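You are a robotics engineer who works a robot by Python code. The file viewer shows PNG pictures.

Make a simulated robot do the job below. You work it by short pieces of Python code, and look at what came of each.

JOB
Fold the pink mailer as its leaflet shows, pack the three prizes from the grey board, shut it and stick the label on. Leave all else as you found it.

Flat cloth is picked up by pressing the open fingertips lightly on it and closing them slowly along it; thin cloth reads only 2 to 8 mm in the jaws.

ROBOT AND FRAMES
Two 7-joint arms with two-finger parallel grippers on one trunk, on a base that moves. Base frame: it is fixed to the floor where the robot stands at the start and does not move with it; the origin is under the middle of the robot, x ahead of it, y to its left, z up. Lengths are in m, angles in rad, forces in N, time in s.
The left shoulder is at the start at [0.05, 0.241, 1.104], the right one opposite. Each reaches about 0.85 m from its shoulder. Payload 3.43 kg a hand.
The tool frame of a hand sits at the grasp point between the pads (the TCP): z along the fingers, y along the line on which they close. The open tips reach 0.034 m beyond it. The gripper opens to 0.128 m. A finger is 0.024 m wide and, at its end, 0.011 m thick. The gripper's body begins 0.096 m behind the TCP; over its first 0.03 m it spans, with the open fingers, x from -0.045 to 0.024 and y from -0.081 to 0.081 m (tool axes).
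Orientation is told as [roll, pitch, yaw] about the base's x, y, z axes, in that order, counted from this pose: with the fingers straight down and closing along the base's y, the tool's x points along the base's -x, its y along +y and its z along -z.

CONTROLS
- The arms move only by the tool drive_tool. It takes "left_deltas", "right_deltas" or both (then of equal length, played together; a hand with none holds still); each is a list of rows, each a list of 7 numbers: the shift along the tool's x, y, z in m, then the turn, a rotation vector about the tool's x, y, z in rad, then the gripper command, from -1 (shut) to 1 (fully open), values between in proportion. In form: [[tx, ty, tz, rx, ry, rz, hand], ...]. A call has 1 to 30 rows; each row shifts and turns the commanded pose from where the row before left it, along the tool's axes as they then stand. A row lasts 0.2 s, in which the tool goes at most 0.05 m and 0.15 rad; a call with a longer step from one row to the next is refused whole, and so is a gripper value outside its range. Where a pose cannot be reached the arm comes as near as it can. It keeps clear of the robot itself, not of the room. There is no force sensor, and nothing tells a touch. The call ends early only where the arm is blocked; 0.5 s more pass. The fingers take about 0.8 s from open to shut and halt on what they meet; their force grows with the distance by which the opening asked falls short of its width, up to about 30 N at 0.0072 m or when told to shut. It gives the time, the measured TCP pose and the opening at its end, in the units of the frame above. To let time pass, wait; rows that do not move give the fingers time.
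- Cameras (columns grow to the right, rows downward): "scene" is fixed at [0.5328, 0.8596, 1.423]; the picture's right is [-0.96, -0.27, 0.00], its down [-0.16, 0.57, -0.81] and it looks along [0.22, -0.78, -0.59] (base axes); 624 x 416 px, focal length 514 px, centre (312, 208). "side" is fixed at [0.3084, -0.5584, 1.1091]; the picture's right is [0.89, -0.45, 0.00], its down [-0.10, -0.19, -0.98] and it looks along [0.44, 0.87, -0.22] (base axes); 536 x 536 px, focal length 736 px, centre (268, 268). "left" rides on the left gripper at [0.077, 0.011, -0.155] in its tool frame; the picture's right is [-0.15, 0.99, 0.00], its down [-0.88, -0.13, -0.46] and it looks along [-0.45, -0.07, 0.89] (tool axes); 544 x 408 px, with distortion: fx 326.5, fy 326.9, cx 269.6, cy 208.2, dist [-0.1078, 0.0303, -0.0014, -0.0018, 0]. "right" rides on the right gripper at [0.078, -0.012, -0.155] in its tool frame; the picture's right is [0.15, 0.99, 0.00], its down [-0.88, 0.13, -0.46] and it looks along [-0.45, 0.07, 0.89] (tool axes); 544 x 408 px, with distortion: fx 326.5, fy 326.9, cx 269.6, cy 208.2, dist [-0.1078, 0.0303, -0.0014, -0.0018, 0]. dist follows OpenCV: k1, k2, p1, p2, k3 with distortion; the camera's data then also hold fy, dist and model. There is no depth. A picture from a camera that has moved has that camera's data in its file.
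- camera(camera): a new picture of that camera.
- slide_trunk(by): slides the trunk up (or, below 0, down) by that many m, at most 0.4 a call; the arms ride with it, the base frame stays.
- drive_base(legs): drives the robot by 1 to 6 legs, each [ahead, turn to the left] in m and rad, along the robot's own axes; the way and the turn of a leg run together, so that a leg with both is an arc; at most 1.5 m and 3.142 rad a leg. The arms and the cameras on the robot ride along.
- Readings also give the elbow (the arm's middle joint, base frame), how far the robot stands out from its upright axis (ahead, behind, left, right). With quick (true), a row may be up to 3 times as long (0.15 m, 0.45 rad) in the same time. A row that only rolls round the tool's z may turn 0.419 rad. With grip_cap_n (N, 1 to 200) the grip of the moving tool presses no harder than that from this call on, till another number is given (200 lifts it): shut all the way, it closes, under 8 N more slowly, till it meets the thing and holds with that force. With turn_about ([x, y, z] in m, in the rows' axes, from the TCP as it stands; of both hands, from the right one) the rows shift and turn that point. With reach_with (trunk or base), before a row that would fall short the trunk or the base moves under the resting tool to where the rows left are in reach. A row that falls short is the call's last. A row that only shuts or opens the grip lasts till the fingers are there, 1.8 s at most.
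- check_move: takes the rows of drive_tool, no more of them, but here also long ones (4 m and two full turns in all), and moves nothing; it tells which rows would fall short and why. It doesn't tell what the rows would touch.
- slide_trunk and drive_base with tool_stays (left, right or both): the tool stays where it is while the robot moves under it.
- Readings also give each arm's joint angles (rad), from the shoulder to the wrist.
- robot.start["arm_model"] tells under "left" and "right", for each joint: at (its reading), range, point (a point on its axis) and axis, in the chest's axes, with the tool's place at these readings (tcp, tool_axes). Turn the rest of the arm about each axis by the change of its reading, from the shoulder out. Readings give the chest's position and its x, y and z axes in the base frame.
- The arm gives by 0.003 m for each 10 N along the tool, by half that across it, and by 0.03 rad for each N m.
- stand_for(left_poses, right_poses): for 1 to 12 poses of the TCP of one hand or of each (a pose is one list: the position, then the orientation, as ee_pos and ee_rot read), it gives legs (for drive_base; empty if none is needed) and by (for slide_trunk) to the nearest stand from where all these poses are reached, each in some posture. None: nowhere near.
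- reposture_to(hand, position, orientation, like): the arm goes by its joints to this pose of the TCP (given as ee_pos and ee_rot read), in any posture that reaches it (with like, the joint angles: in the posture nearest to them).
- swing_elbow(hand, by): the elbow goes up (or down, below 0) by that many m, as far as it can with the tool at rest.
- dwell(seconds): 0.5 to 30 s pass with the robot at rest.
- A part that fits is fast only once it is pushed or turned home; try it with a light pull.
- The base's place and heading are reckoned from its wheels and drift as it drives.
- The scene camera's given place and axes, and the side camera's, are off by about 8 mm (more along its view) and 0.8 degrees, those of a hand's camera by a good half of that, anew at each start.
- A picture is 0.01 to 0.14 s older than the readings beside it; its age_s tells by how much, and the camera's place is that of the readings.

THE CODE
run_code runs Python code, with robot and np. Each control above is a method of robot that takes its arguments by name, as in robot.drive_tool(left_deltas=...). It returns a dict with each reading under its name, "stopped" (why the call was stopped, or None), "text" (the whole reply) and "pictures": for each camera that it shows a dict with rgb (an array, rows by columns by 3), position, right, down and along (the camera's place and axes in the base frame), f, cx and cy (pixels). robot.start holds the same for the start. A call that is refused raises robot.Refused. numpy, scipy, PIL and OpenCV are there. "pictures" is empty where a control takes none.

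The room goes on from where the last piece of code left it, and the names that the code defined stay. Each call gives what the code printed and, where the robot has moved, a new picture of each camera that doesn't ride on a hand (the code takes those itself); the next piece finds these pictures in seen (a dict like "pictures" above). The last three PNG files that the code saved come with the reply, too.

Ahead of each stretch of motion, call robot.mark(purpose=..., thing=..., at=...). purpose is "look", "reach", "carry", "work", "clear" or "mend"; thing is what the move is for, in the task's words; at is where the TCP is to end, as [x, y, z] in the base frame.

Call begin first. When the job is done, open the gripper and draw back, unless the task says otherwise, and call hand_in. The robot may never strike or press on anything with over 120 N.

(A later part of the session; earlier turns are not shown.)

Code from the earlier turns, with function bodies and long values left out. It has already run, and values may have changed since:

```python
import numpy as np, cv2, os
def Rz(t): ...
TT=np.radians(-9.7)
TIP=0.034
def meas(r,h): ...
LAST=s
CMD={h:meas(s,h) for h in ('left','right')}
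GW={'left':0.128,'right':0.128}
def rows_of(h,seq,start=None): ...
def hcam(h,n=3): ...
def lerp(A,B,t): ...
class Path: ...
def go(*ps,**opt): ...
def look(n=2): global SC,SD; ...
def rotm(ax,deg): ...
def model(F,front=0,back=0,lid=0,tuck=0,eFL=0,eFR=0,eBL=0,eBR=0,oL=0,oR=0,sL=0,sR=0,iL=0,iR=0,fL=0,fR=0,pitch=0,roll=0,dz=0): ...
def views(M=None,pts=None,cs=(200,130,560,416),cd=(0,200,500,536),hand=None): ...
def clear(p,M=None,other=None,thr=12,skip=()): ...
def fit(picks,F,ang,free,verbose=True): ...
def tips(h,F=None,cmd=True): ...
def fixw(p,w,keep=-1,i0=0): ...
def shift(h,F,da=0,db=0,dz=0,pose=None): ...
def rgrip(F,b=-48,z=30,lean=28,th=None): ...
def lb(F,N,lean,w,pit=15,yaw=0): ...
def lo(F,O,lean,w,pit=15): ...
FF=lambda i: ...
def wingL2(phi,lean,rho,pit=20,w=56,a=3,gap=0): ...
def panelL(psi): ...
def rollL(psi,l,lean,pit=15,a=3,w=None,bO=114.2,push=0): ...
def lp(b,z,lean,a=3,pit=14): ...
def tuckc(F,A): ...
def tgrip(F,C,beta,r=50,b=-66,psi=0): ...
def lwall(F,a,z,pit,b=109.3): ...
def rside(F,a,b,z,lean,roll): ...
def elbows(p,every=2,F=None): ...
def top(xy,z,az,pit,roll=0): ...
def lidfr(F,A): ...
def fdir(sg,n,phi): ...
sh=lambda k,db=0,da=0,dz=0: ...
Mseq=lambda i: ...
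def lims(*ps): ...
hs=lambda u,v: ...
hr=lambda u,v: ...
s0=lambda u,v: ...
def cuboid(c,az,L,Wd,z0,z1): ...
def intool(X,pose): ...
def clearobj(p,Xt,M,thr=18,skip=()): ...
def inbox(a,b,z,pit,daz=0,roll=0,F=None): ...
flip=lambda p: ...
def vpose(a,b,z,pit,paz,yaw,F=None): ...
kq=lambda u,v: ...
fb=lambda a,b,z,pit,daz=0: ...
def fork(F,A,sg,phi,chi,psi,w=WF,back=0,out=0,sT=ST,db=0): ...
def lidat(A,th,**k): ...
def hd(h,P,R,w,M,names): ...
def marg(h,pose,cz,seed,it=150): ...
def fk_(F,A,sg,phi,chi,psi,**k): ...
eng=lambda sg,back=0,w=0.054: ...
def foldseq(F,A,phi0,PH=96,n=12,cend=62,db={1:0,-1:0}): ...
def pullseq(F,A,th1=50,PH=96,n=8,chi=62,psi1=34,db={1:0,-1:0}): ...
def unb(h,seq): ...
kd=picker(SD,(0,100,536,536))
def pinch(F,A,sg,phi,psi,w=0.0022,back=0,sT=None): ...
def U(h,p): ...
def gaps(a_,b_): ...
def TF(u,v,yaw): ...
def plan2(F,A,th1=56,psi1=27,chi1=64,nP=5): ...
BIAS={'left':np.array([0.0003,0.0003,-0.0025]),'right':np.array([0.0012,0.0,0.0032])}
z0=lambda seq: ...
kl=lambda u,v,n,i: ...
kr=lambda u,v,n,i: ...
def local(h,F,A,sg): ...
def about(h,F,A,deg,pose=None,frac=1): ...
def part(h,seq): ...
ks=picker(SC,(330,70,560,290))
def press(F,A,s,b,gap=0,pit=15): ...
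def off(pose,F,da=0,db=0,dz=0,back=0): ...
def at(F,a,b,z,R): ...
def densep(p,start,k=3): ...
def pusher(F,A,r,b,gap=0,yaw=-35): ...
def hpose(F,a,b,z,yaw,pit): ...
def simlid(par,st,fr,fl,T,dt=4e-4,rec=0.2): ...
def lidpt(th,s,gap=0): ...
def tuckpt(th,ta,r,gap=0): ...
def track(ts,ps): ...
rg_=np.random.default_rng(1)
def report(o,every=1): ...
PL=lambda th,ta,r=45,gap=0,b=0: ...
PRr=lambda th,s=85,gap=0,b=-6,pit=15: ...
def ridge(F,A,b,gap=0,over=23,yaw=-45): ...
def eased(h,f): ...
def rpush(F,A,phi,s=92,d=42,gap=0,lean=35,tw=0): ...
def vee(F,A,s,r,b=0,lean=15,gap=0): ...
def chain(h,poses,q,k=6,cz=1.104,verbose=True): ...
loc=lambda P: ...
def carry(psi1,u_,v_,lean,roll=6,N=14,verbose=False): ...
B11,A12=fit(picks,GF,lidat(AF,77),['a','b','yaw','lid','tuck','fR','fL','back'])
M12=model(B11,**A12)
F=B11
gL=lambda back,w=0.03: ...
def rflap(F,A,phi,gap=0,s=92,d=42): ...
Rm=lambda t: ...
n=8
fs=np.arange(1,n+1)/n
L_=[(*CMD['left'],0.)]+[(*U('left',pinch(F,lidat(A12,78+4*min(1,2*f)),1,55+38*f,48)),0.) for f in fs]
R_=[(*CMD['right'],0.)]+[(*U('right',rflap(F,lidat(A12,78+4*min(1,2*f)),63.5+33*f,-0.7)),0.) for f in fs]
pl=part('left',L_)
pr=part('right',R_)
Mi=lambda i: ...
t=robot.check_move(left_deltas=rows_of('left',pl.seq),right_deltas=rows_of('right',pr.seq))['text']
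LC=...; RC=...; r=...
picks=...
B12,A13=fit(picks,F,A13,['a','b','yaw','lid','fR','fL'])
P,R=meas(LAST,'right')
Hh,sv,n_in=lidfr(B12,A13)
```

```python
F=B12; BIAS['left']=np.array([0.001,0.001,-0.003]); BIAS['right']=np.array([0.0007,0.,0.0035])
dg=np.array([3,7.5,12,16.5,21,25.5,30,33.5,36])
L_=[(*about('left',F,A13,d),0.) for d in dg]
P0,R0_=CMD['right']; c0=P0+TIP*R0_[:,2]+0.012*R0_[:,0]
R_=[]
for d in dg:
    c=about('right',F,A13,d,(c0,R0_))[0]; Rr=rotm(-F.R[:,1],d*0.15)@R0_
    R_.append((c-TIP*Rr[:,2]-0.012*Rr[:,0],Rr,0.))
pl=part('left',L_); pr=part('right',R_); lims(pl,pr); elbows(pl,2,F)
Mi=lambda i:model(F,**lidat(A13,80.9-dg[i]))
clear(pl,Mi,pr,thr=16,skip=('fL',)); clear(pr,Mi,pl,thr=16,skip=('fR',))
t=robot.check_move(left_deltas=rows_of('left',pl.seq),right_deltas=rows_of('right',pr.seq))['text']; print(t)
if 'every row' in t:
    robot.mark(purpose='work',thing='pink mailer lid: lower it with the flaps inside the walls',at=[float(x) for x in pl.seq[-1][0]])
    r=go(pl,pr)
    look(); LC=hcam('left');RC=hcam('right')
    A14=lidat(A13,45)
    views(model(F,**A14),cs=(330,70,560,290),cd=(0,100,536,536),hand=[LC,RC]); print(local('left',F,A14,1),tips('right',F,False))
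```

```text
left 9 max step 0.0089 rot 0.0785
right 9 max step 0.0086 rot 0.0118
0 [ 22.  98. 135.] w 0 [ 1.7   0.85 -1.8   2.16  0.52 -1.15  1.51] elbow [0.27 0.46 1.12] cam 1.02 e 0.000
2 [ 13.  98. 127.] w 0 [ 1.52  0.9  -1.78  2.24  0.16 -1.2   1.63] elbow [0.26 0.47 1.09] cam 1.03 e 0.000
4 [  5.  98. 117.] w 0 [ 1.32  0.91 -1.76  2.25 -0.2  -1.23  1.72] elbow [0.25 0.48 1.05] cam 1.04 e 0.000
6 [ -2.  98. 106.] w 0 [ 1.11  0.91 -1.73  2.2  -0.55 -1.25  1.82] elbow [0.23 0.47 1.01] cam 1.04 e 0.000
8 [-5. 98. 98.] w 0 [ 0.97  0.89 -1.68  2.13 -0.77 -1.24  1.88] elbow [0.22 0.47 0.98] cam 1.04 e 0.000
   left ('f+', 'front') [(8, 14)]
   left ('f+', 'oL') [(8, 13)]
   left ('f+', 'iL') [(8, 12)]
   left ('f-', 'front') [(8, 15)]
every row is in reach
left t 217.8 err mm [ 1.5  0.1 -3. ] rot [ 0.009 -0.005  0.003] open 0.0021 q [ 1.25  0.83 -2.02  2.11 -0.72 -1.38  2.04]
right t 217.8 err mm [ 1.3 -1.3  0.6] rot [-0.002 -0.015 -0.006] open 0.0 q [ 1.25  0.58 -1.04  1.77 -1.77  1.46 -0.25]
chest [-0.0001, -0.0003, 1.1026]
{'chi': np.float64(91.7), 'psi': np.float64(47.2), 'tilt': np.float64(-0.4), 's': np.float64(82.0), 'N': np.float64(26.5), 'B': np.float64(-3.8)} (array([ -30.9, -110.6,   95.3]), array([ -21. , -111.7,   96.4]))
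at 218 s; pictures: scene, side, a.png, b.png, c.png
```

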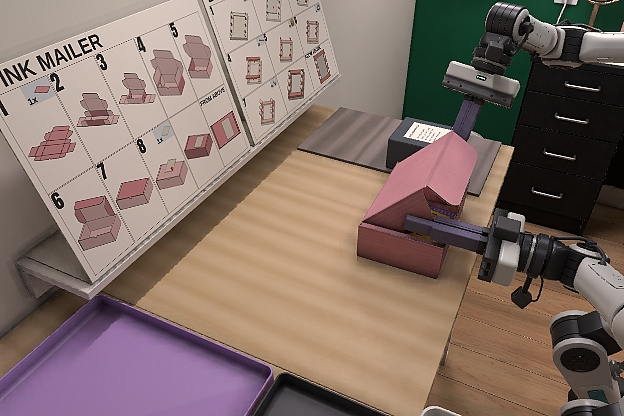

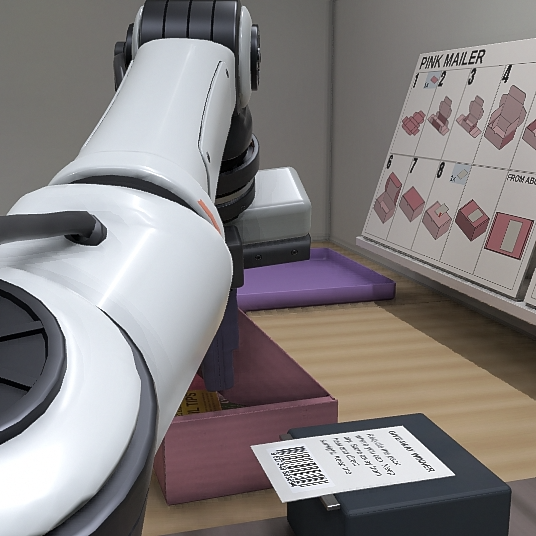

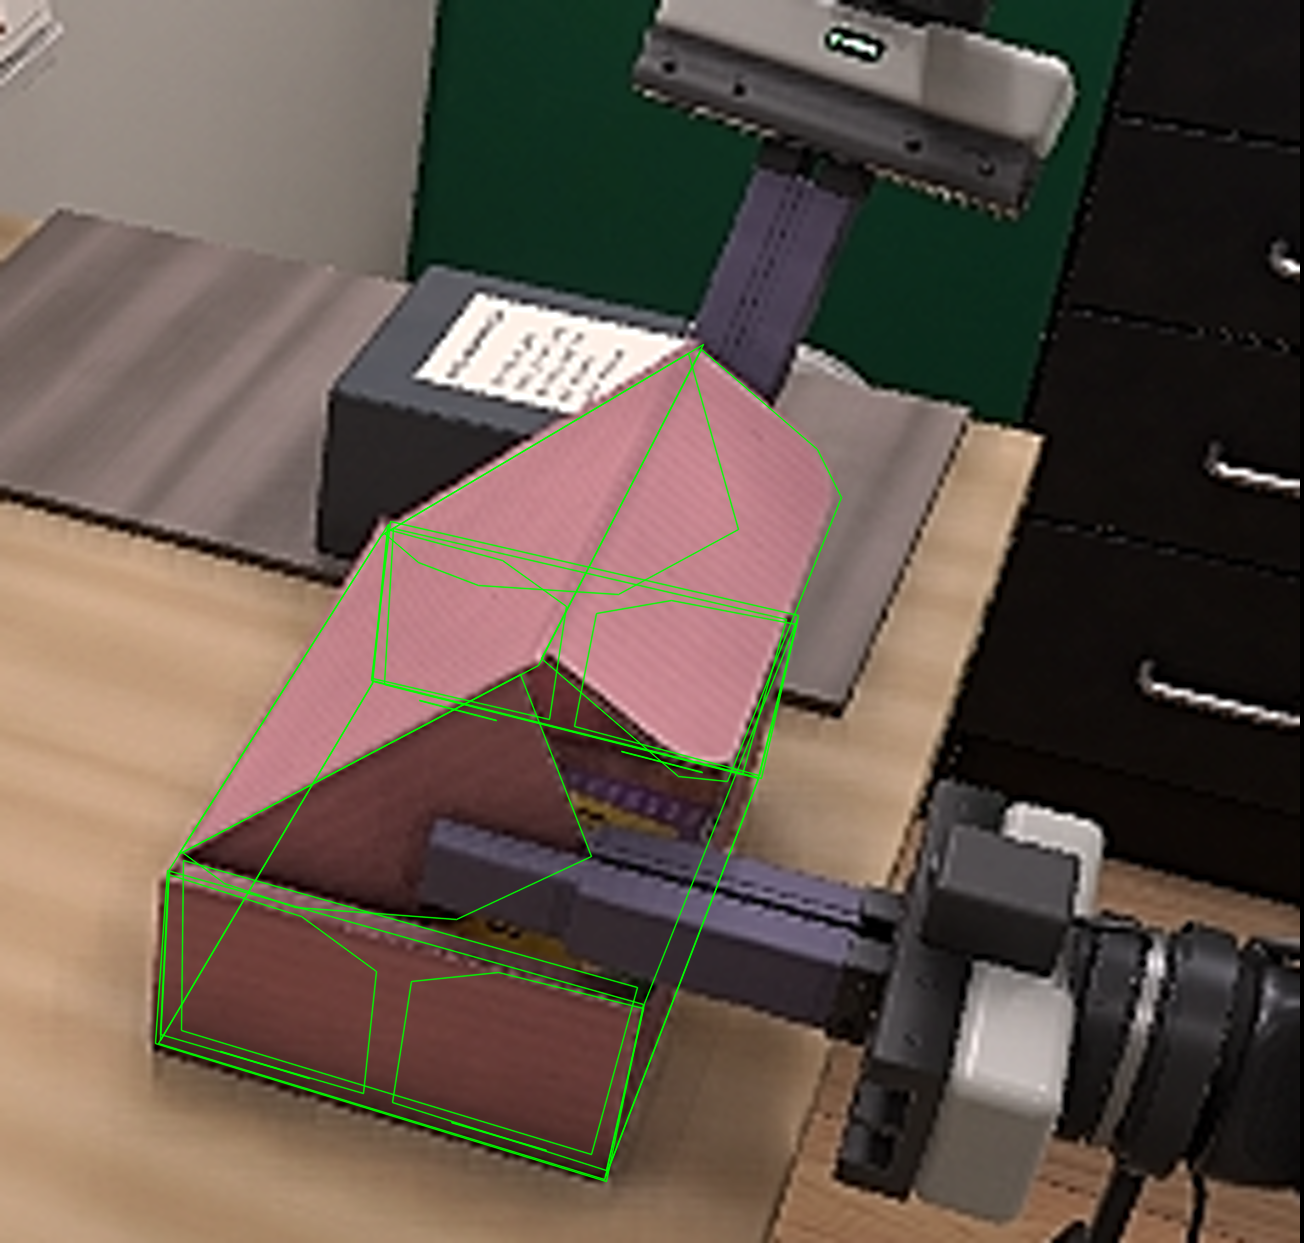

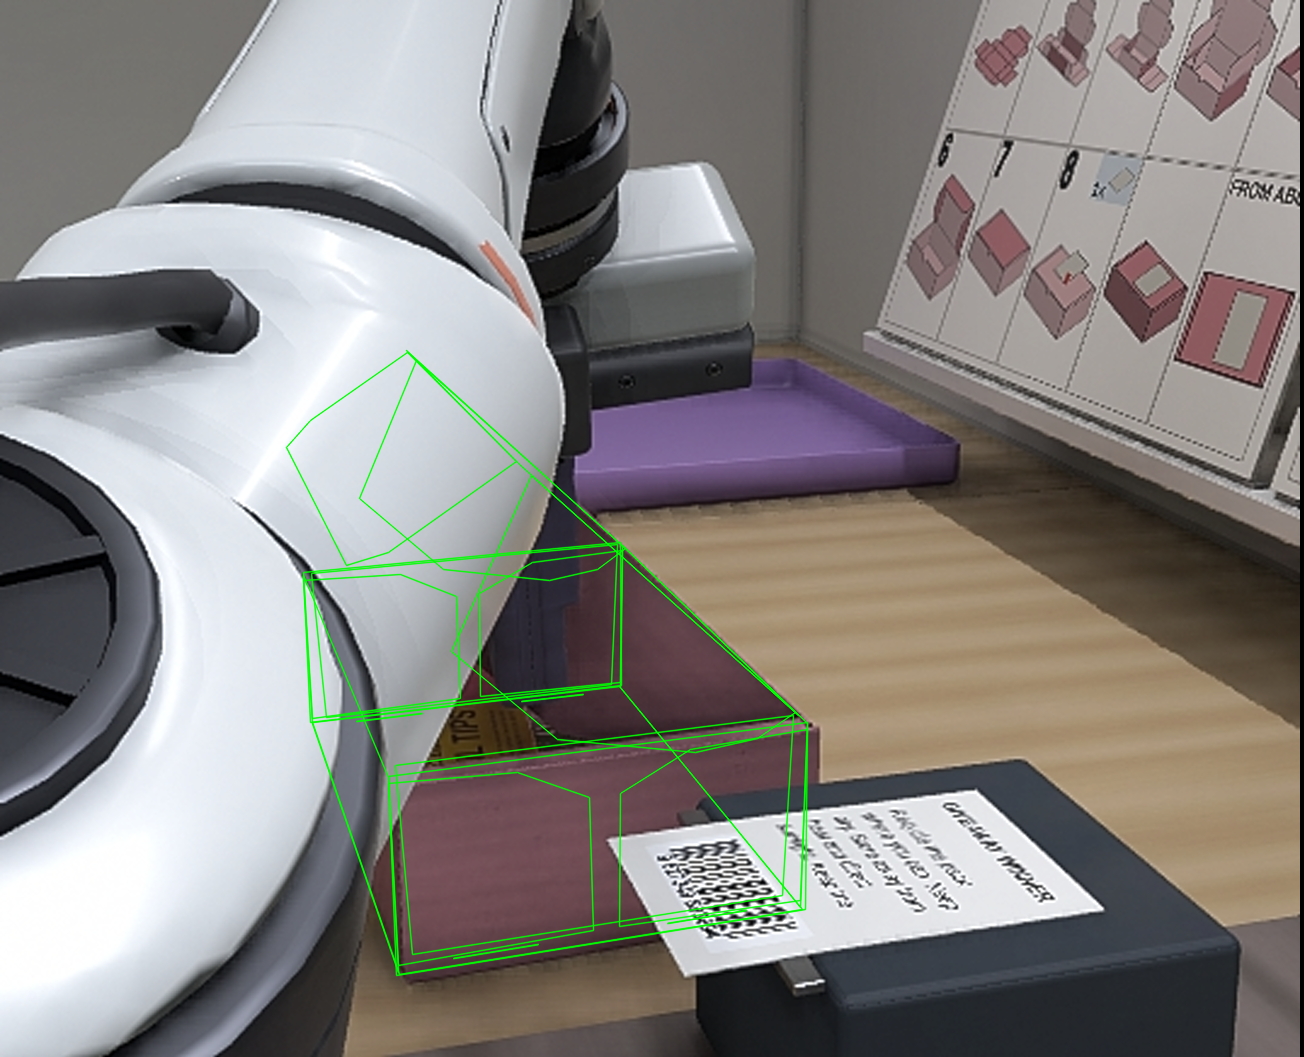

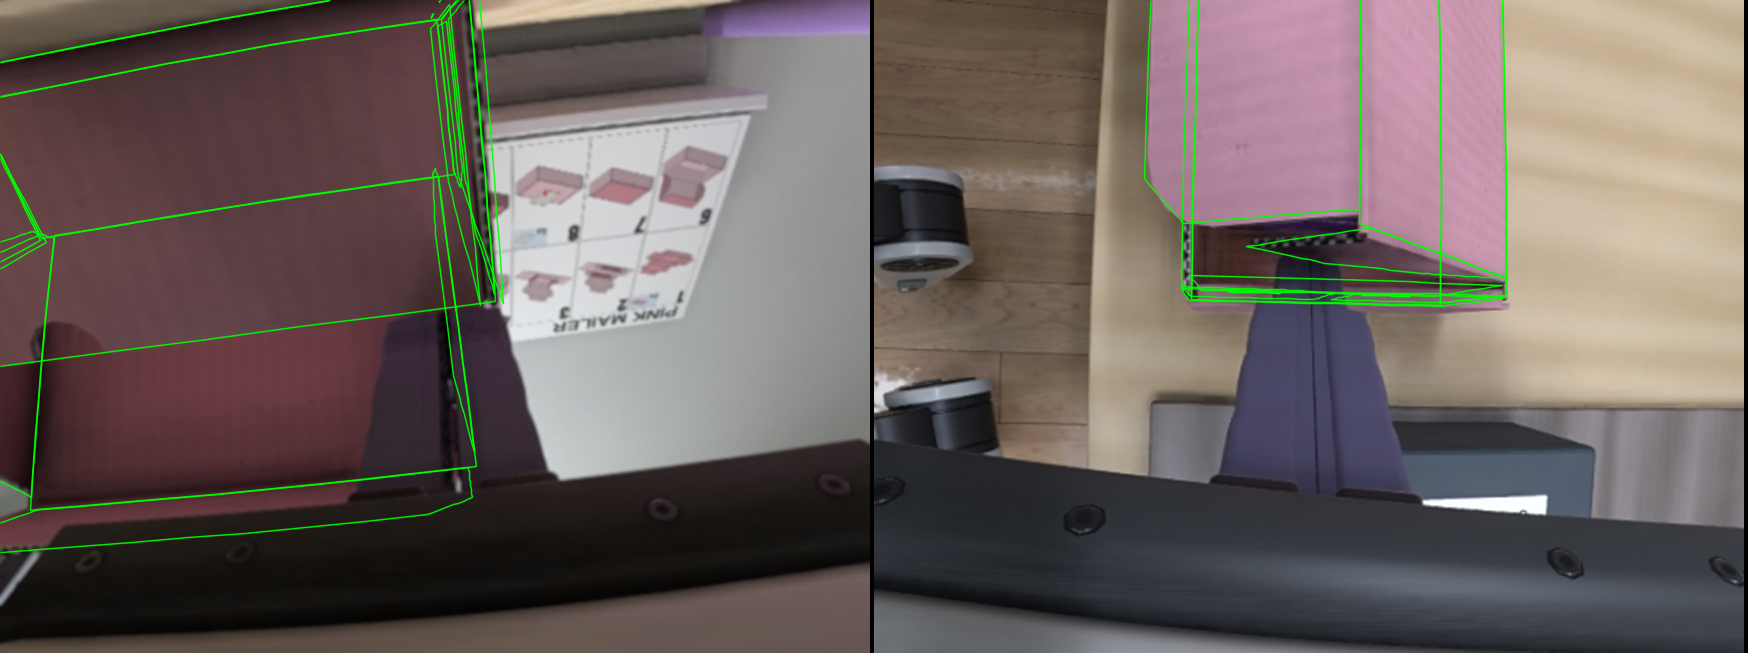

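```python
picks=[ks(156,1050,'oL',1),ks(604,1188,'oL',0),ks(165,880,'oL',2),ks(547,655,'lid',2),ks(700,345,'lid',3),
 kd(411,983,'oR',0),kd(818,727,'oR',2),kd(534,740,'fR',3),kr(1366,228,'lid',3),kr(1509,307,'oR',2),kr(1190,308,'oR',3),kl(497,310,'oL',3),kl(24,510,'lid',3)]
B13,A14=fit(picks,F,A14,['a','b','yaw','lid'])
print('theta',180-A14['back']-A14['lid'], B13.c@Rz(TT), np.degrees(B13.th),local('left',B13,A14,1))
n_=1500
PAR=dict(mu=rg_.uniform(.25,1.0,n_),mt=rg_.uniform(.1,.45,n_),k=rg_.uniform(.15,.7,n_),W=rg_.uniform(1.3,3.5,n_),mc=rg_.uniform(.1,1.0,n_),tau=rg_.uniform(.3,.9,n_),keep=rg_.random(n_)<.5)
ST0=dict(x=np.zeros(n_),th=np.full(n_,np.radians(45)),ta=np.full(n_,np.radians(77)),j0=np.where(PAR['keep'],np.radians(22),0.))
for s_,r_,sch in ((90,42,0),(100,36,0),(110,30,0),(115,42,0),(70,45,0),(100,36,1),(90,42,1),(110,36,1)):
    S=[[(45,77),(44,85),(41,97),(36,107),(31,112),(27,113),(23,112)],[(45,77),(42,81),(37,85),(33,92),(31,104),(28,113),(23,112)]][sch]; ts=np.arange(len(S))*0.7
    o,_=simlid(PAR,ST0,track(ts,[lidpt(t,s_,-1) for t,k in S]),track(ts,[tuckpt(t,k,r_,-1) for t,k in S]),4.8,dt=1e-3,rec=0.1)
    Z=np.array([row[9] for row in o]); Aa=np.array([row[8] for row in o]); i=np.argmax(Z<72,0); got=Z.min(0)<66; ta_=Aa[i,np.arange(n_)]
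    good=got&(ta_>-67)
    print(s_,r_,sch,'in %.2f'%good.mean(),'never down %.2f'%(~got).mean(),'x',np.percentile(o[-1][1],[2,50,98]).round(),'tip a',np.percentile(ta_[got],[2,20,50,98]).round(),'max tau',np.percentile(np.array([row[3] for row in o]).max(0),[50,98]).round(),'fail mu',np.percentile(PAR['mu'][~good],[50,90]).round(2) if (~good).any() else '')
```

```text
{'a': 0.1, 'b': -1.3, 'yaw': 0.9, 'lid': 46.1} res px [ 1.2  2.6  2.1  1.5  0.6  3.9  3.3 11.8  1.8  5.8  8.8  2.3  3.5]
theta 44.91904305862431 [0.5408 0.1526 0.8022] -7.873773064878957 {'chi': np.float64(91.1), 'psi': np.float64(47.1), 'tilt': np.float64(0.2), 's': np.float64(81.1), 'N': np.float64(25.4), 'B': np.float64(-2.5)}
90 42 0 in 0.98 never down 0.00 x [0. 1. 6.] tip a [-67. -63. -61. -58.] max tau [110. 113.] fail mu [0.35 0.5 ]
100 36 0 in 0.87 never down 0.00 x [ 0.  2. 10.] tip a [-73. -66. -63. -58.] max tau [108. 112.] fail mu [0.44 0.73]
110 30 0 in 0.58 never down 0.00 x [ 1.  3. 11.] tip a [-80. -71. -66. -59.] max tau [105. 111.] fail mu [0.51 0.88]
115 42 0 in 0.90 never down 0.00 x [ 0.  2. 13.] tip a [-75. -65. -61. -58.] max tau [109. 112.] fail mu [0.43 0.64]
70 45 0 in 1.00 never down 0.00 x [0. 1. 4.] tip a [-64. -61. -60. -57.] max tau [110. 113.] fail mu [0.32 0.34]
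100 36 1 in 0.76 never down 0.00 x [ 0.  2. 11.] tip a [-76. -68. -64. -60.] max tau [107. 112.] fail mu [0.5  0.81]
90 42 1 in 0.93 never down 0.00 x [0. 1. 7.] tip a [-71. -64. -62. -59.] max tau [109. 113.] fail mu [0.46 0.75]
110 36 1 in 0.68 never down 0.00 x [ 0.  2. 12.] tip a [-78. -69. -65. -60.] max tau [107. 112.] fail mu [0.5  0.83]
at 218 s; pictures: none, as the robot has not moved
```

```python
F=B13; A14=dict(A14,tuck=77.5,fR=87,fL=91); BIAS['right']=np.array([0.001,-0.001,0.002])
def VV(th,ta,gap=0,s=78,r=43,b=0,lean=24,dw=0,F_=None,A_=None):
    (P,R,w),tilt=vee(F_ or F,lidat(A_ or A14,th,tuck=ta),s,r,b,lean,gap); return (P-BIAS['right'],R,w+dw/1000)
cur=CMD['right']; h0=VV(45,77.5,12); print(h0[2],np.round(F.inv(h0[0]+TIP*h0[1][:,2])))
pr=Path('right').to(off(cur,F,db=-7),0.,n=1).to(off(cur,F,db=-20,dz=4),0.03,n=1)
hs=VV(45,77.5,26,b=-150)
pr.to(lerp(pr.cur,hs,0.4),0.06,n=1).to(lerp(pr.cur,hs,0.6),h0[2],n=1).to(hs,n=1)
pr.thru([VV(45,77.5,26,b=-90),VV(45,77.5,22,b=-20),h0],step=0.032)
# left: turn the pinched flap back to the wall
Hh,sv,n_in=lidfr(F,A14); cr=F.p(*(Hh+np.array([0,102.5,0])))-BIAS['left']
def turnL(deg):
    Q=rotm(F.R@sv,deg); P,R=CMD['left']; return (cr+Q@(P-cr),Q@R)
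for d in (3,-3): P,R=turnL(d); print(d,np.round(F.inv(P+TIP*R[:,2])-F.inv(CMD['left'][0]+TIP*CMD['left'][1][:,2]),1))
M14=model(F,**A14)
clear(densep(pr,(*cur,0.),2),M14,None,thr=12); lims(pr); elbows(pr,2,F); print(gaps([(*CMD['left'],0)]*len(pr),pr.seq))
S=[(45,77.5),(44,85),(41,97),(36,107),(31,112),(27,113),(23,112)]
v2=part('right',[VV(*s) for s in S]); elbows(part('right',pr.seq[-1:]+v2.seq),1,F)
for s,p in zip(S,v2.seq): print(s,hd('right',*p,model(F,**lidat(A14,s[0],tuck=s[1])),['lid','tuck','front']))
```

```text
0.08368002023356451 [-19.  12. 148.]
3 [ 0.1 -1.8  0.1]
-3 [-0.   1.8 -0. ]
   right ('f+', 'fR') [(0, -1), (1, -1), (2, 6)]
   right ('f-', 'fR') [(0, -1), (1, -1), (2, 3), (3, 8)]
   right ('f-', 'tuck') [(18, 11), (19, 7)]
   right ('f+', 'lid') [(19, 8)]
right 10 max step 0.0304 rot 0.1481
0 [ -30. -115.   95.] w 0 [ 1.27  0.6  -1.06  1.77 -1.73  1.45 -0.26] elbow [ 0.31 -0.4   1.03] cam 0.17 e 0.000
2 [ -24. -132.  124.] w 60 [ 1.39  0.58 -1.09  1.57 -1.51  1.55 -0.39] elbow [ 0.32 -0.4   1.06] cam 0.17 e 0.000
4 [ -16. -138.  162.] w 84 [ 1.55  0.44 -1.17  1.17 -1.29  1.73 -0.57] elbow [ 0.34 -0.36  1.1 ] cam 0.20 e 0.000
6 [-16. -77. 162.] w 84 [ 1.61  0.29 -1.27  1.05 -1.25  1.66 -0.55] elbow [ 0.35 -0.31  1.12] cam 0.25 e 0.000
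8 [-17. -17. 158.] w 84 [ 1.65  0.12 -1.34  0.88 -1.22  1.61 -0.56] elbow [ 0.36 -0.26  1.13] cam 0.30 e 0.000
9 [-19.  12. 148.] w 84 [ 1.65  0.03 -1.37  0.79 -1.22  1.58 -0.58] elbow [ 0.36 -0.23  1.13] cam 0.33 e 0.000
[154, 155, 155, 161, 172, 147, 124, 105, 91, 76]
0 [-19.  12. 148.] w 84 [ 1.55 -0.   -1.1   0.79 -1.47  1.68 -0.55] elbow [ 0.36 -0.22  1.1 ] cam 0.34 e 0.000
1 [-22.  12. 137.] w 84 [ 1.54  0.02 -1.15  0.83 -1.44  1.65 -0.54] elbow [ 0.36 -0.23  1.1 ] cam 0.33 e 0.000
2 [-22.  12. 133.] w 80 [ 1.54  0.07 -1.2   0.95 -1.45  1.58 -0.5 ] elbow [ 0.36 -0.24  1.1 ] cam 0.32 e 0.000
3 [-22.  12. 125.] w 72 [ 1.53  0.14 -1.26  1.15 -1.5   1.48 -0.42] elbow [ 0.36 -0.27  1.1 ] cam 0.30 e 0.000
4 [-24.  12. 115.] w 66 [ 1.54  0.21 -1.32  1.34 -1.6   1.38 -0.33] elbow [ 0.36 -0.29  1.1 ] cam 0.28 e 0.000
5 [-26.  12. 106.] w 62 [ 1.54  0.25 -1.38  1.48 -1.7   1.3  -0.24] elbow [ 0.36 -0.3   1.1 ] cam 0.26 e 0.000
6 [-28.  12.  99.] w 61 [ 1.55  0.27 -1.43  1.57 -1.78  1.25 -0.18] elbow [ 0.35 -0.31  1.1 ] cam 0.26 e 0.000
7 [-31.  12.  92.] w 62 [ 1.56  0.29 -1.47  1.64 -1.86  1.22 -0.11] elbow [ 0.35 -0.31  1.1 ] cam 0.25 e 0.000
(45, 77.5) {'lid': -1, 'tuck': -1, 'front': 74}
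(44, 85) {'lid': -1, 'tuck': -1, 'front': 67}
(41, 97) {'lid': -1, 'tuck': 0, 'front': 54}
(36, 107) {'lid': -1, 'tuck': 0, 'front': 39}
(31, 112) {'lid': -1, 'tuck': 1, 'front': 26}
(27, 113) {'lid': -1, 'tuck': 1, 'front': 17}
(23, 112) {'lid': -1, 'tuck': 1, 'front': 8}
at 218 s; pictures: none, as the robot has not moved
```

```python
pl=part('left',[(*turnL(-1.5),0.),(*turnL(-3),0.),(*turnL(-3.8),0.)]); pl.until(len(pr))
t=robot.check_move(left_deltas=rows_of('left',pl.seq),right_deltas=rows_of('right',pr.seq))['text']; print(t)
if 'every row' in t:
    robot.mark(purpose='reach',thing='pink mailer lid: astride its front ridge',at=[float(x) for x in pr.seq[-1][0]])
    r=go(pl,pr)
    look(); LC=hcam('left');RC=hcam('right')
    views(M14,cs=(330,70,560,290),cd=(0,100,536,536),hand=[LC,RC]); print(local('left',F,A14,1),tips('right',F,False))
```

```text
every row is in reach
left t 220.3 err mm [ 0.3  0.3 -1.5] rot [ 0.008 -0.007  0.003] open 0.0021 q [ 1.26  0.87 -2.05  2.11 -0.76 -1.31  2.04]
right t 220.3 err mm [-0.2 -2.   3.4] rot [-0.004 -0.013 -0.007] open 0.0843 q [ 1.55  0.01 -1.12  0.83 -1.47  1.67 -0.53]
chest [-0.0013, 0.0, 1.1054]
{'chi': np.float64(87.3), 'psi': np.float64(47.2), 'tilt': np.float64(0.2), 's': np.float64(83.0), 'N': np.float64(25.2), 'B': np.float64(-0.7)} (array([-64.2,  10.1, 162.7]), array([ 26.9,   9.5, 140.9]))
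at 220 s; pictures: scene, side, a.png, b.png, c.png
```

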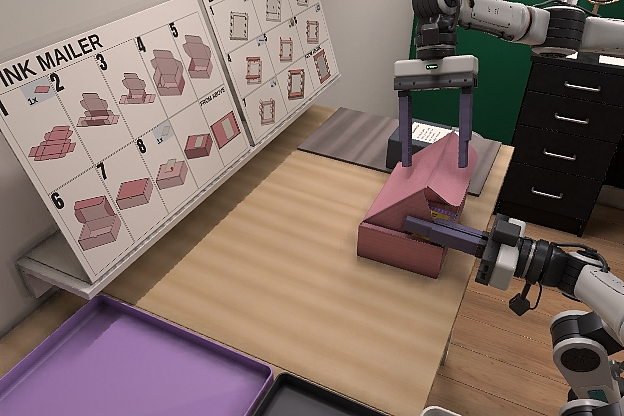

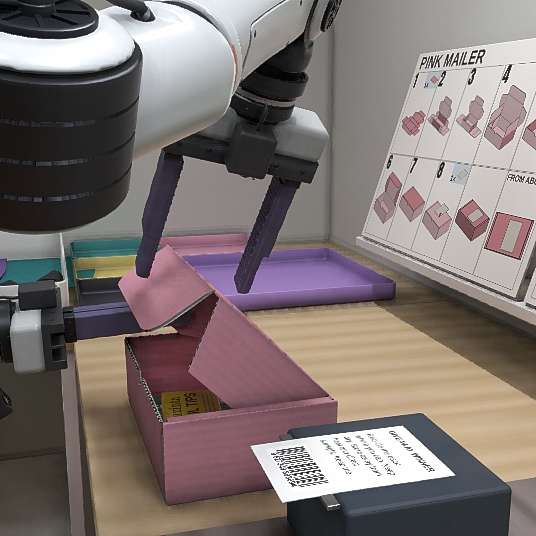

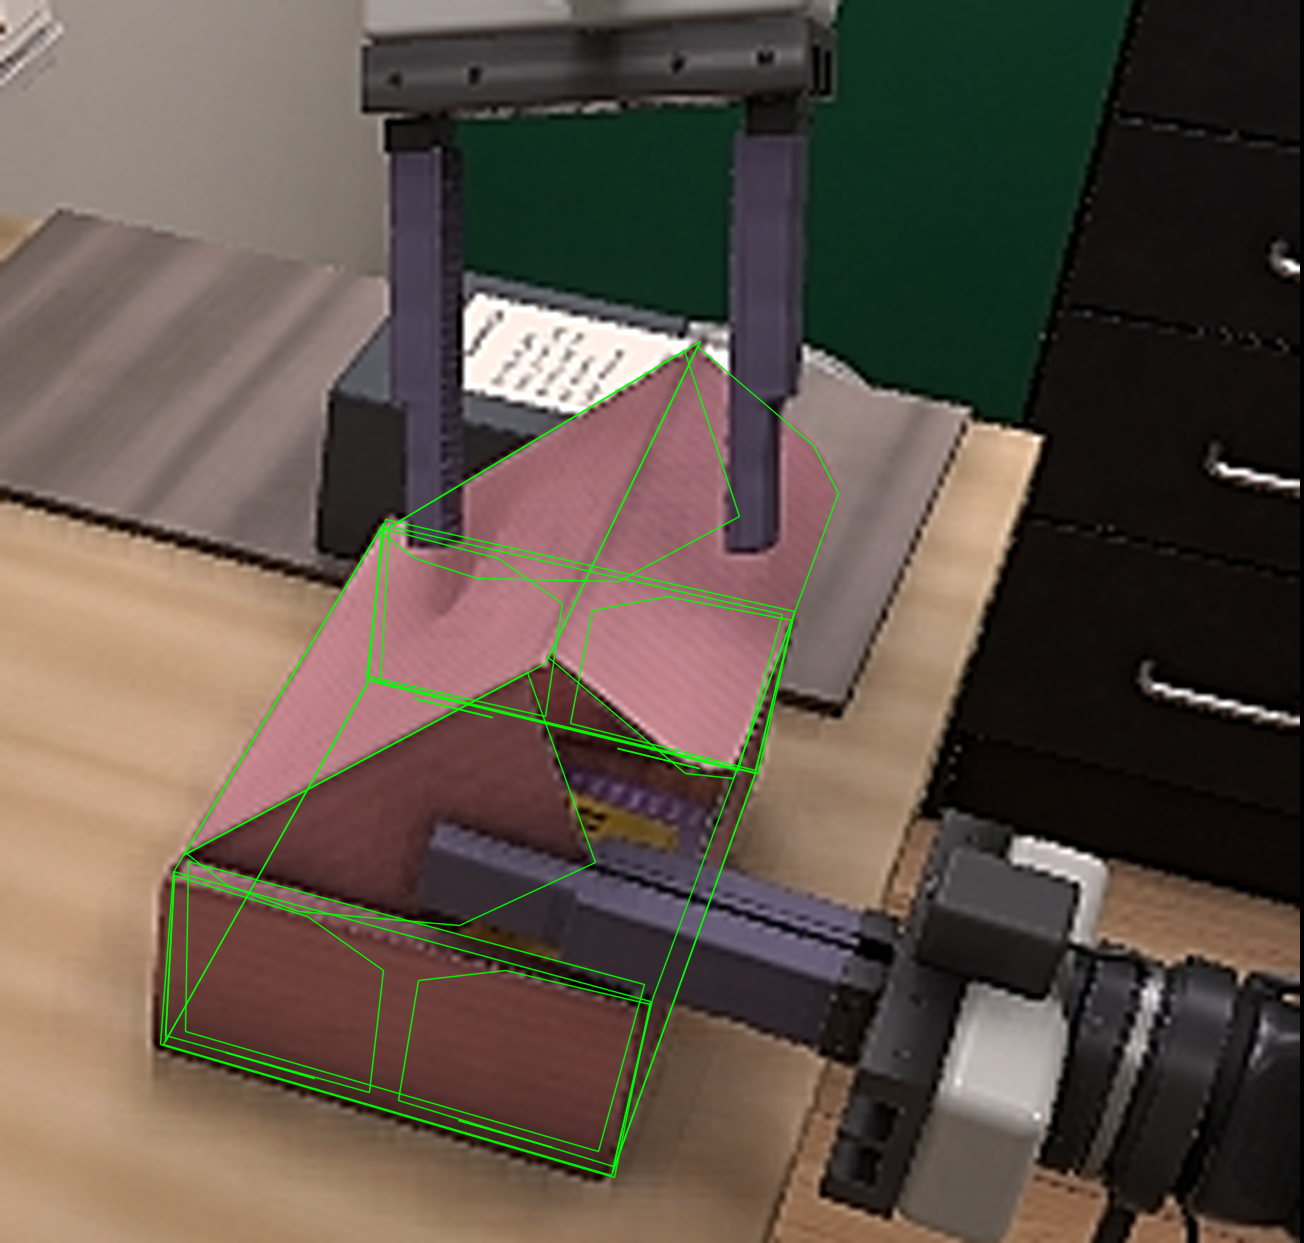

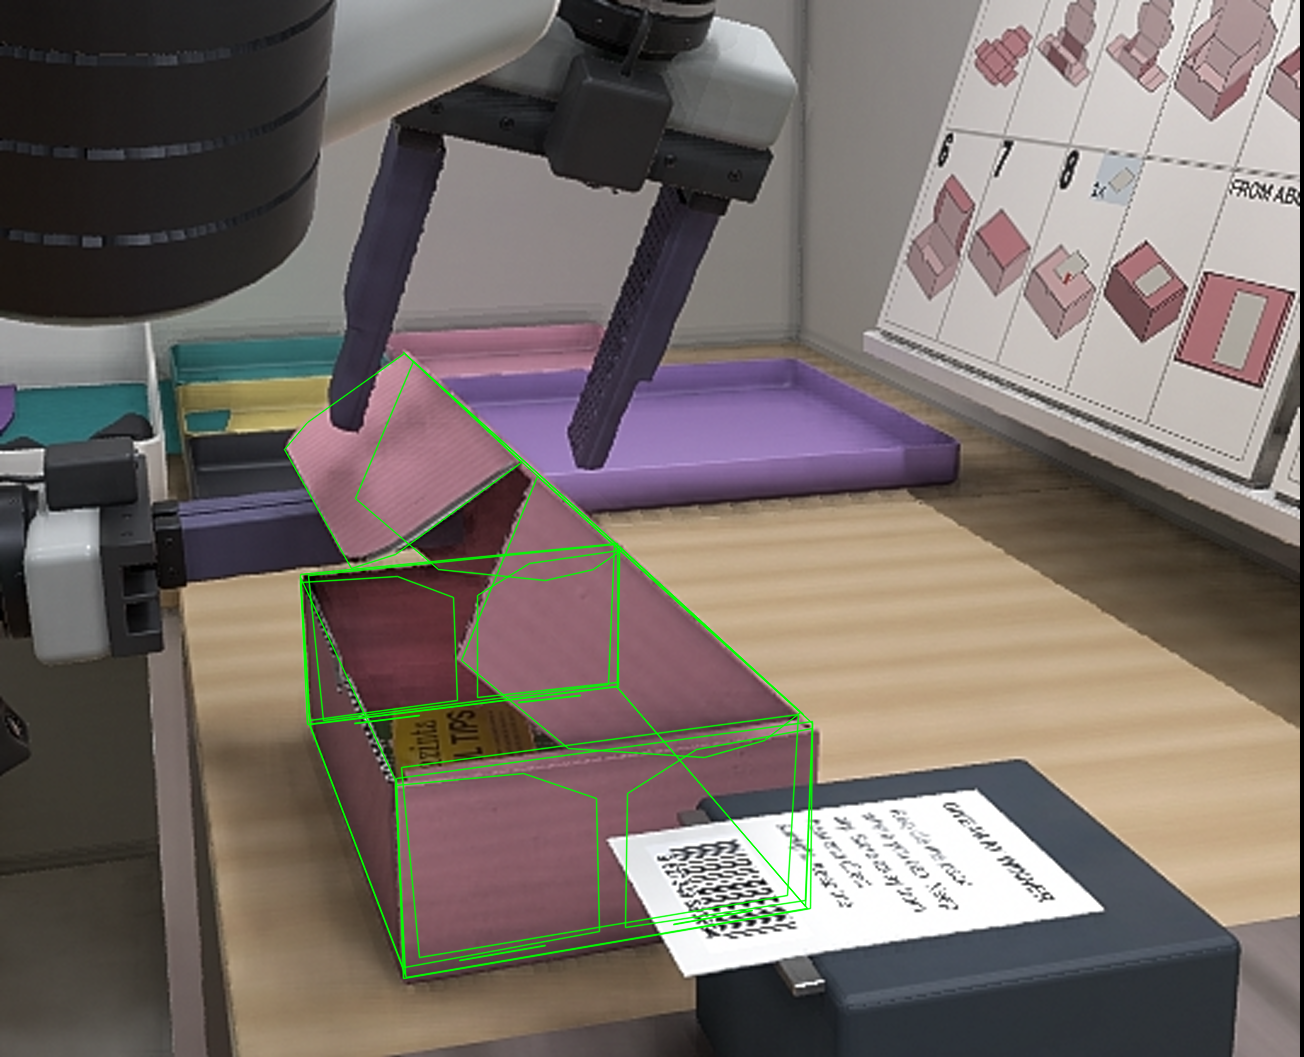

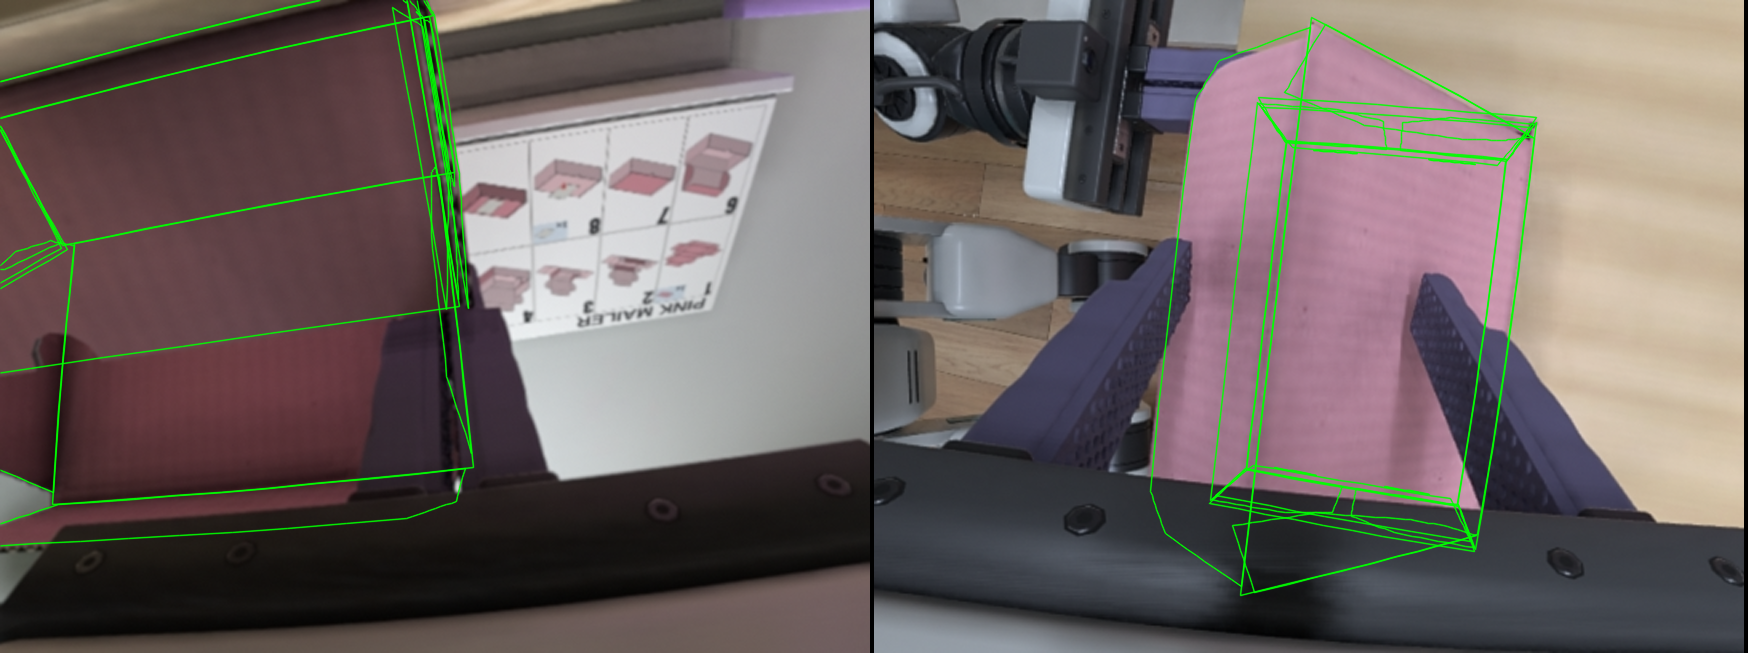

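```python
BIAS['right']=np.array([0.0003,-0.0015,0.0027])
w0=GW['right']; a1=VV(45,77.5,4); a2=VV(45,80,-0.5); a3=VV(45,84,-1.2); print(w0,a3[2])
pr=part('right',[(*a1[:2],w0),(*a2[:2],a3[2]),a3])
cur=CMD['left']
pl=Path('left').wait(3).wait(1,0.03)
pl.to(off(cur,F,back=22,dz=1),n=1).to(off(cur,F,back=50,dz=2),n=1).to(off(cur,F,back=78,dz=3,db=3),n=1)
e=off(cur,F,back=100,dz=5,db=20); pl.to((e[0],e[1]),n=1)
Mx=model(F,**lidat(A14,45,tuck=84,fL=87))
clear(pl,Mx,pr,thr=15); lims(pl,pr); elbows(pl,1,F); pr.until(len(pl))
t=robot.check_move(left_deltas=rows_of('left',pl.seq),right_deltas=rows_of('right',pr.seq))['text']; print(t)
if 'every row' in t:
    robot.mark(purpose='work',thing='pink mailer lid: hold it astride the ridge, let go of the flap',at=[float(x) for x in pr.seq[-1][0]])
    r=go(pl,pr)
    look(); LC=hcam('left');RC=hcam('right')
    views(Mx,cs=(330,70,560,290),cd=(0,100,536,536),hand=[LC,RC]); print(tips('left',F,False),tips('right',F,False))
```

```text
0.08368002023356451 0.0800931249676692
   left ('f+', 'front') [(0, 15), (1, 15), (2, 15)]
   left ('f+', 'oL') [(0, 14), (1, 14), (2, 14)]
   left ('f+', 'iL') [(0, 13), (1, 13), (2, 13)]
   left ('f+', 'fL') [(0, -1), (1, -1), (2, -1), (3, 11), (4, 11), (5, 13)]
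   left ('f-', 'front') [(0, 14), (1, 14), (2, 14), (3, 14), (4, 15)]
   left ('f-', 'iL') [(0, 13), (1, 13), (2, 13)]
   left ('f-', 'fL') [(0, 1), (1, 1), (2, 1)]
left 8 max step 0.0284 rot 0.0000
right 3 max step 0.0086 rot 0.0247
0 [ -4. 102.  98.] w 0 [ 1.21  0.89 -1.97  2.11 -0.77 -1.27  2.01] elbow [0.24 0.47 1.02] cam 1.03 e 0.000
1 [ -4. 102.  98.] w 0 [ 1.16  0.9  -1.9   2.11 -0.78 -1.25  1.98] elbow [0.24 0.47 1.02] cam 1.04 e 0.000
2 [ -4. 102.  98.] w 0 [ 1.11  0.91 -1.85  2.11 -0.79 -1.22  1.95] elbow [0.23 0.47 1.01] cam 1.04 e 0.000
3 [ -4. 102.  98.] w 30 [ 1.07  0.92 -1.8   2.11 -0.8  -1.2   1.93] elbow [0.22 0.48 1.  ] cam 1.04 e 0.000
4 [-26. 103.  98.] w 30 [ 1.    0.96 -1.77  2.18 -0.84 -1.22  1.91] elbow [0.21 0.48 1.  ] cam 1.05 e 0.000
5 [-54. 104.  98.] w 30 [ 0.93  1.01 -1.75  2.25 -0.9  -1.25  1.88] elbow [0.19 0.49 0.99] cam 1.06 e 0.000
6 [-81. 108.  98.] w 30 [ 0.85  1.06 -1.74  2.32 -0.97 -1.27  1.87] elbow [0.17 0.5  0.99] cam 1.08 e 0.000
7 [-103.  126.  100.] w 30 [ 0.79  1.16 -1.73  2.37 -1.04 -1.25  1.91] elbow [0.15 0.52 1.  ] cam 1.09 e 0.000
every row is in reach
left t 222.8 err mm [-0.8  0.1 -3.3] rot [ 0.009 -0.002  0.002] open 0.0299 q [ 1.15  1.11 -2.14  2.38 -1.   -1.4   1.98]
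right t 222.8 err mm [ 0.4 -1.7  4. ] rot [ 0.007 -0.014 -0.005] open 0.08 q [ 1.52  0.06 -1.13  0.93 -1.49  1.62 -0.5 ]
chest [-0.0008, -0.0001, 1.101]
(array([-105. ,  105.8,   95.7]), array([-103.5,  145.7,   96.9])) (array([-63.7,  11.2, 145.7]), array([ 24.7,  11. , 128.3]))
at 223 s; pictures: scene, side, a.png, b.png, c.png
```

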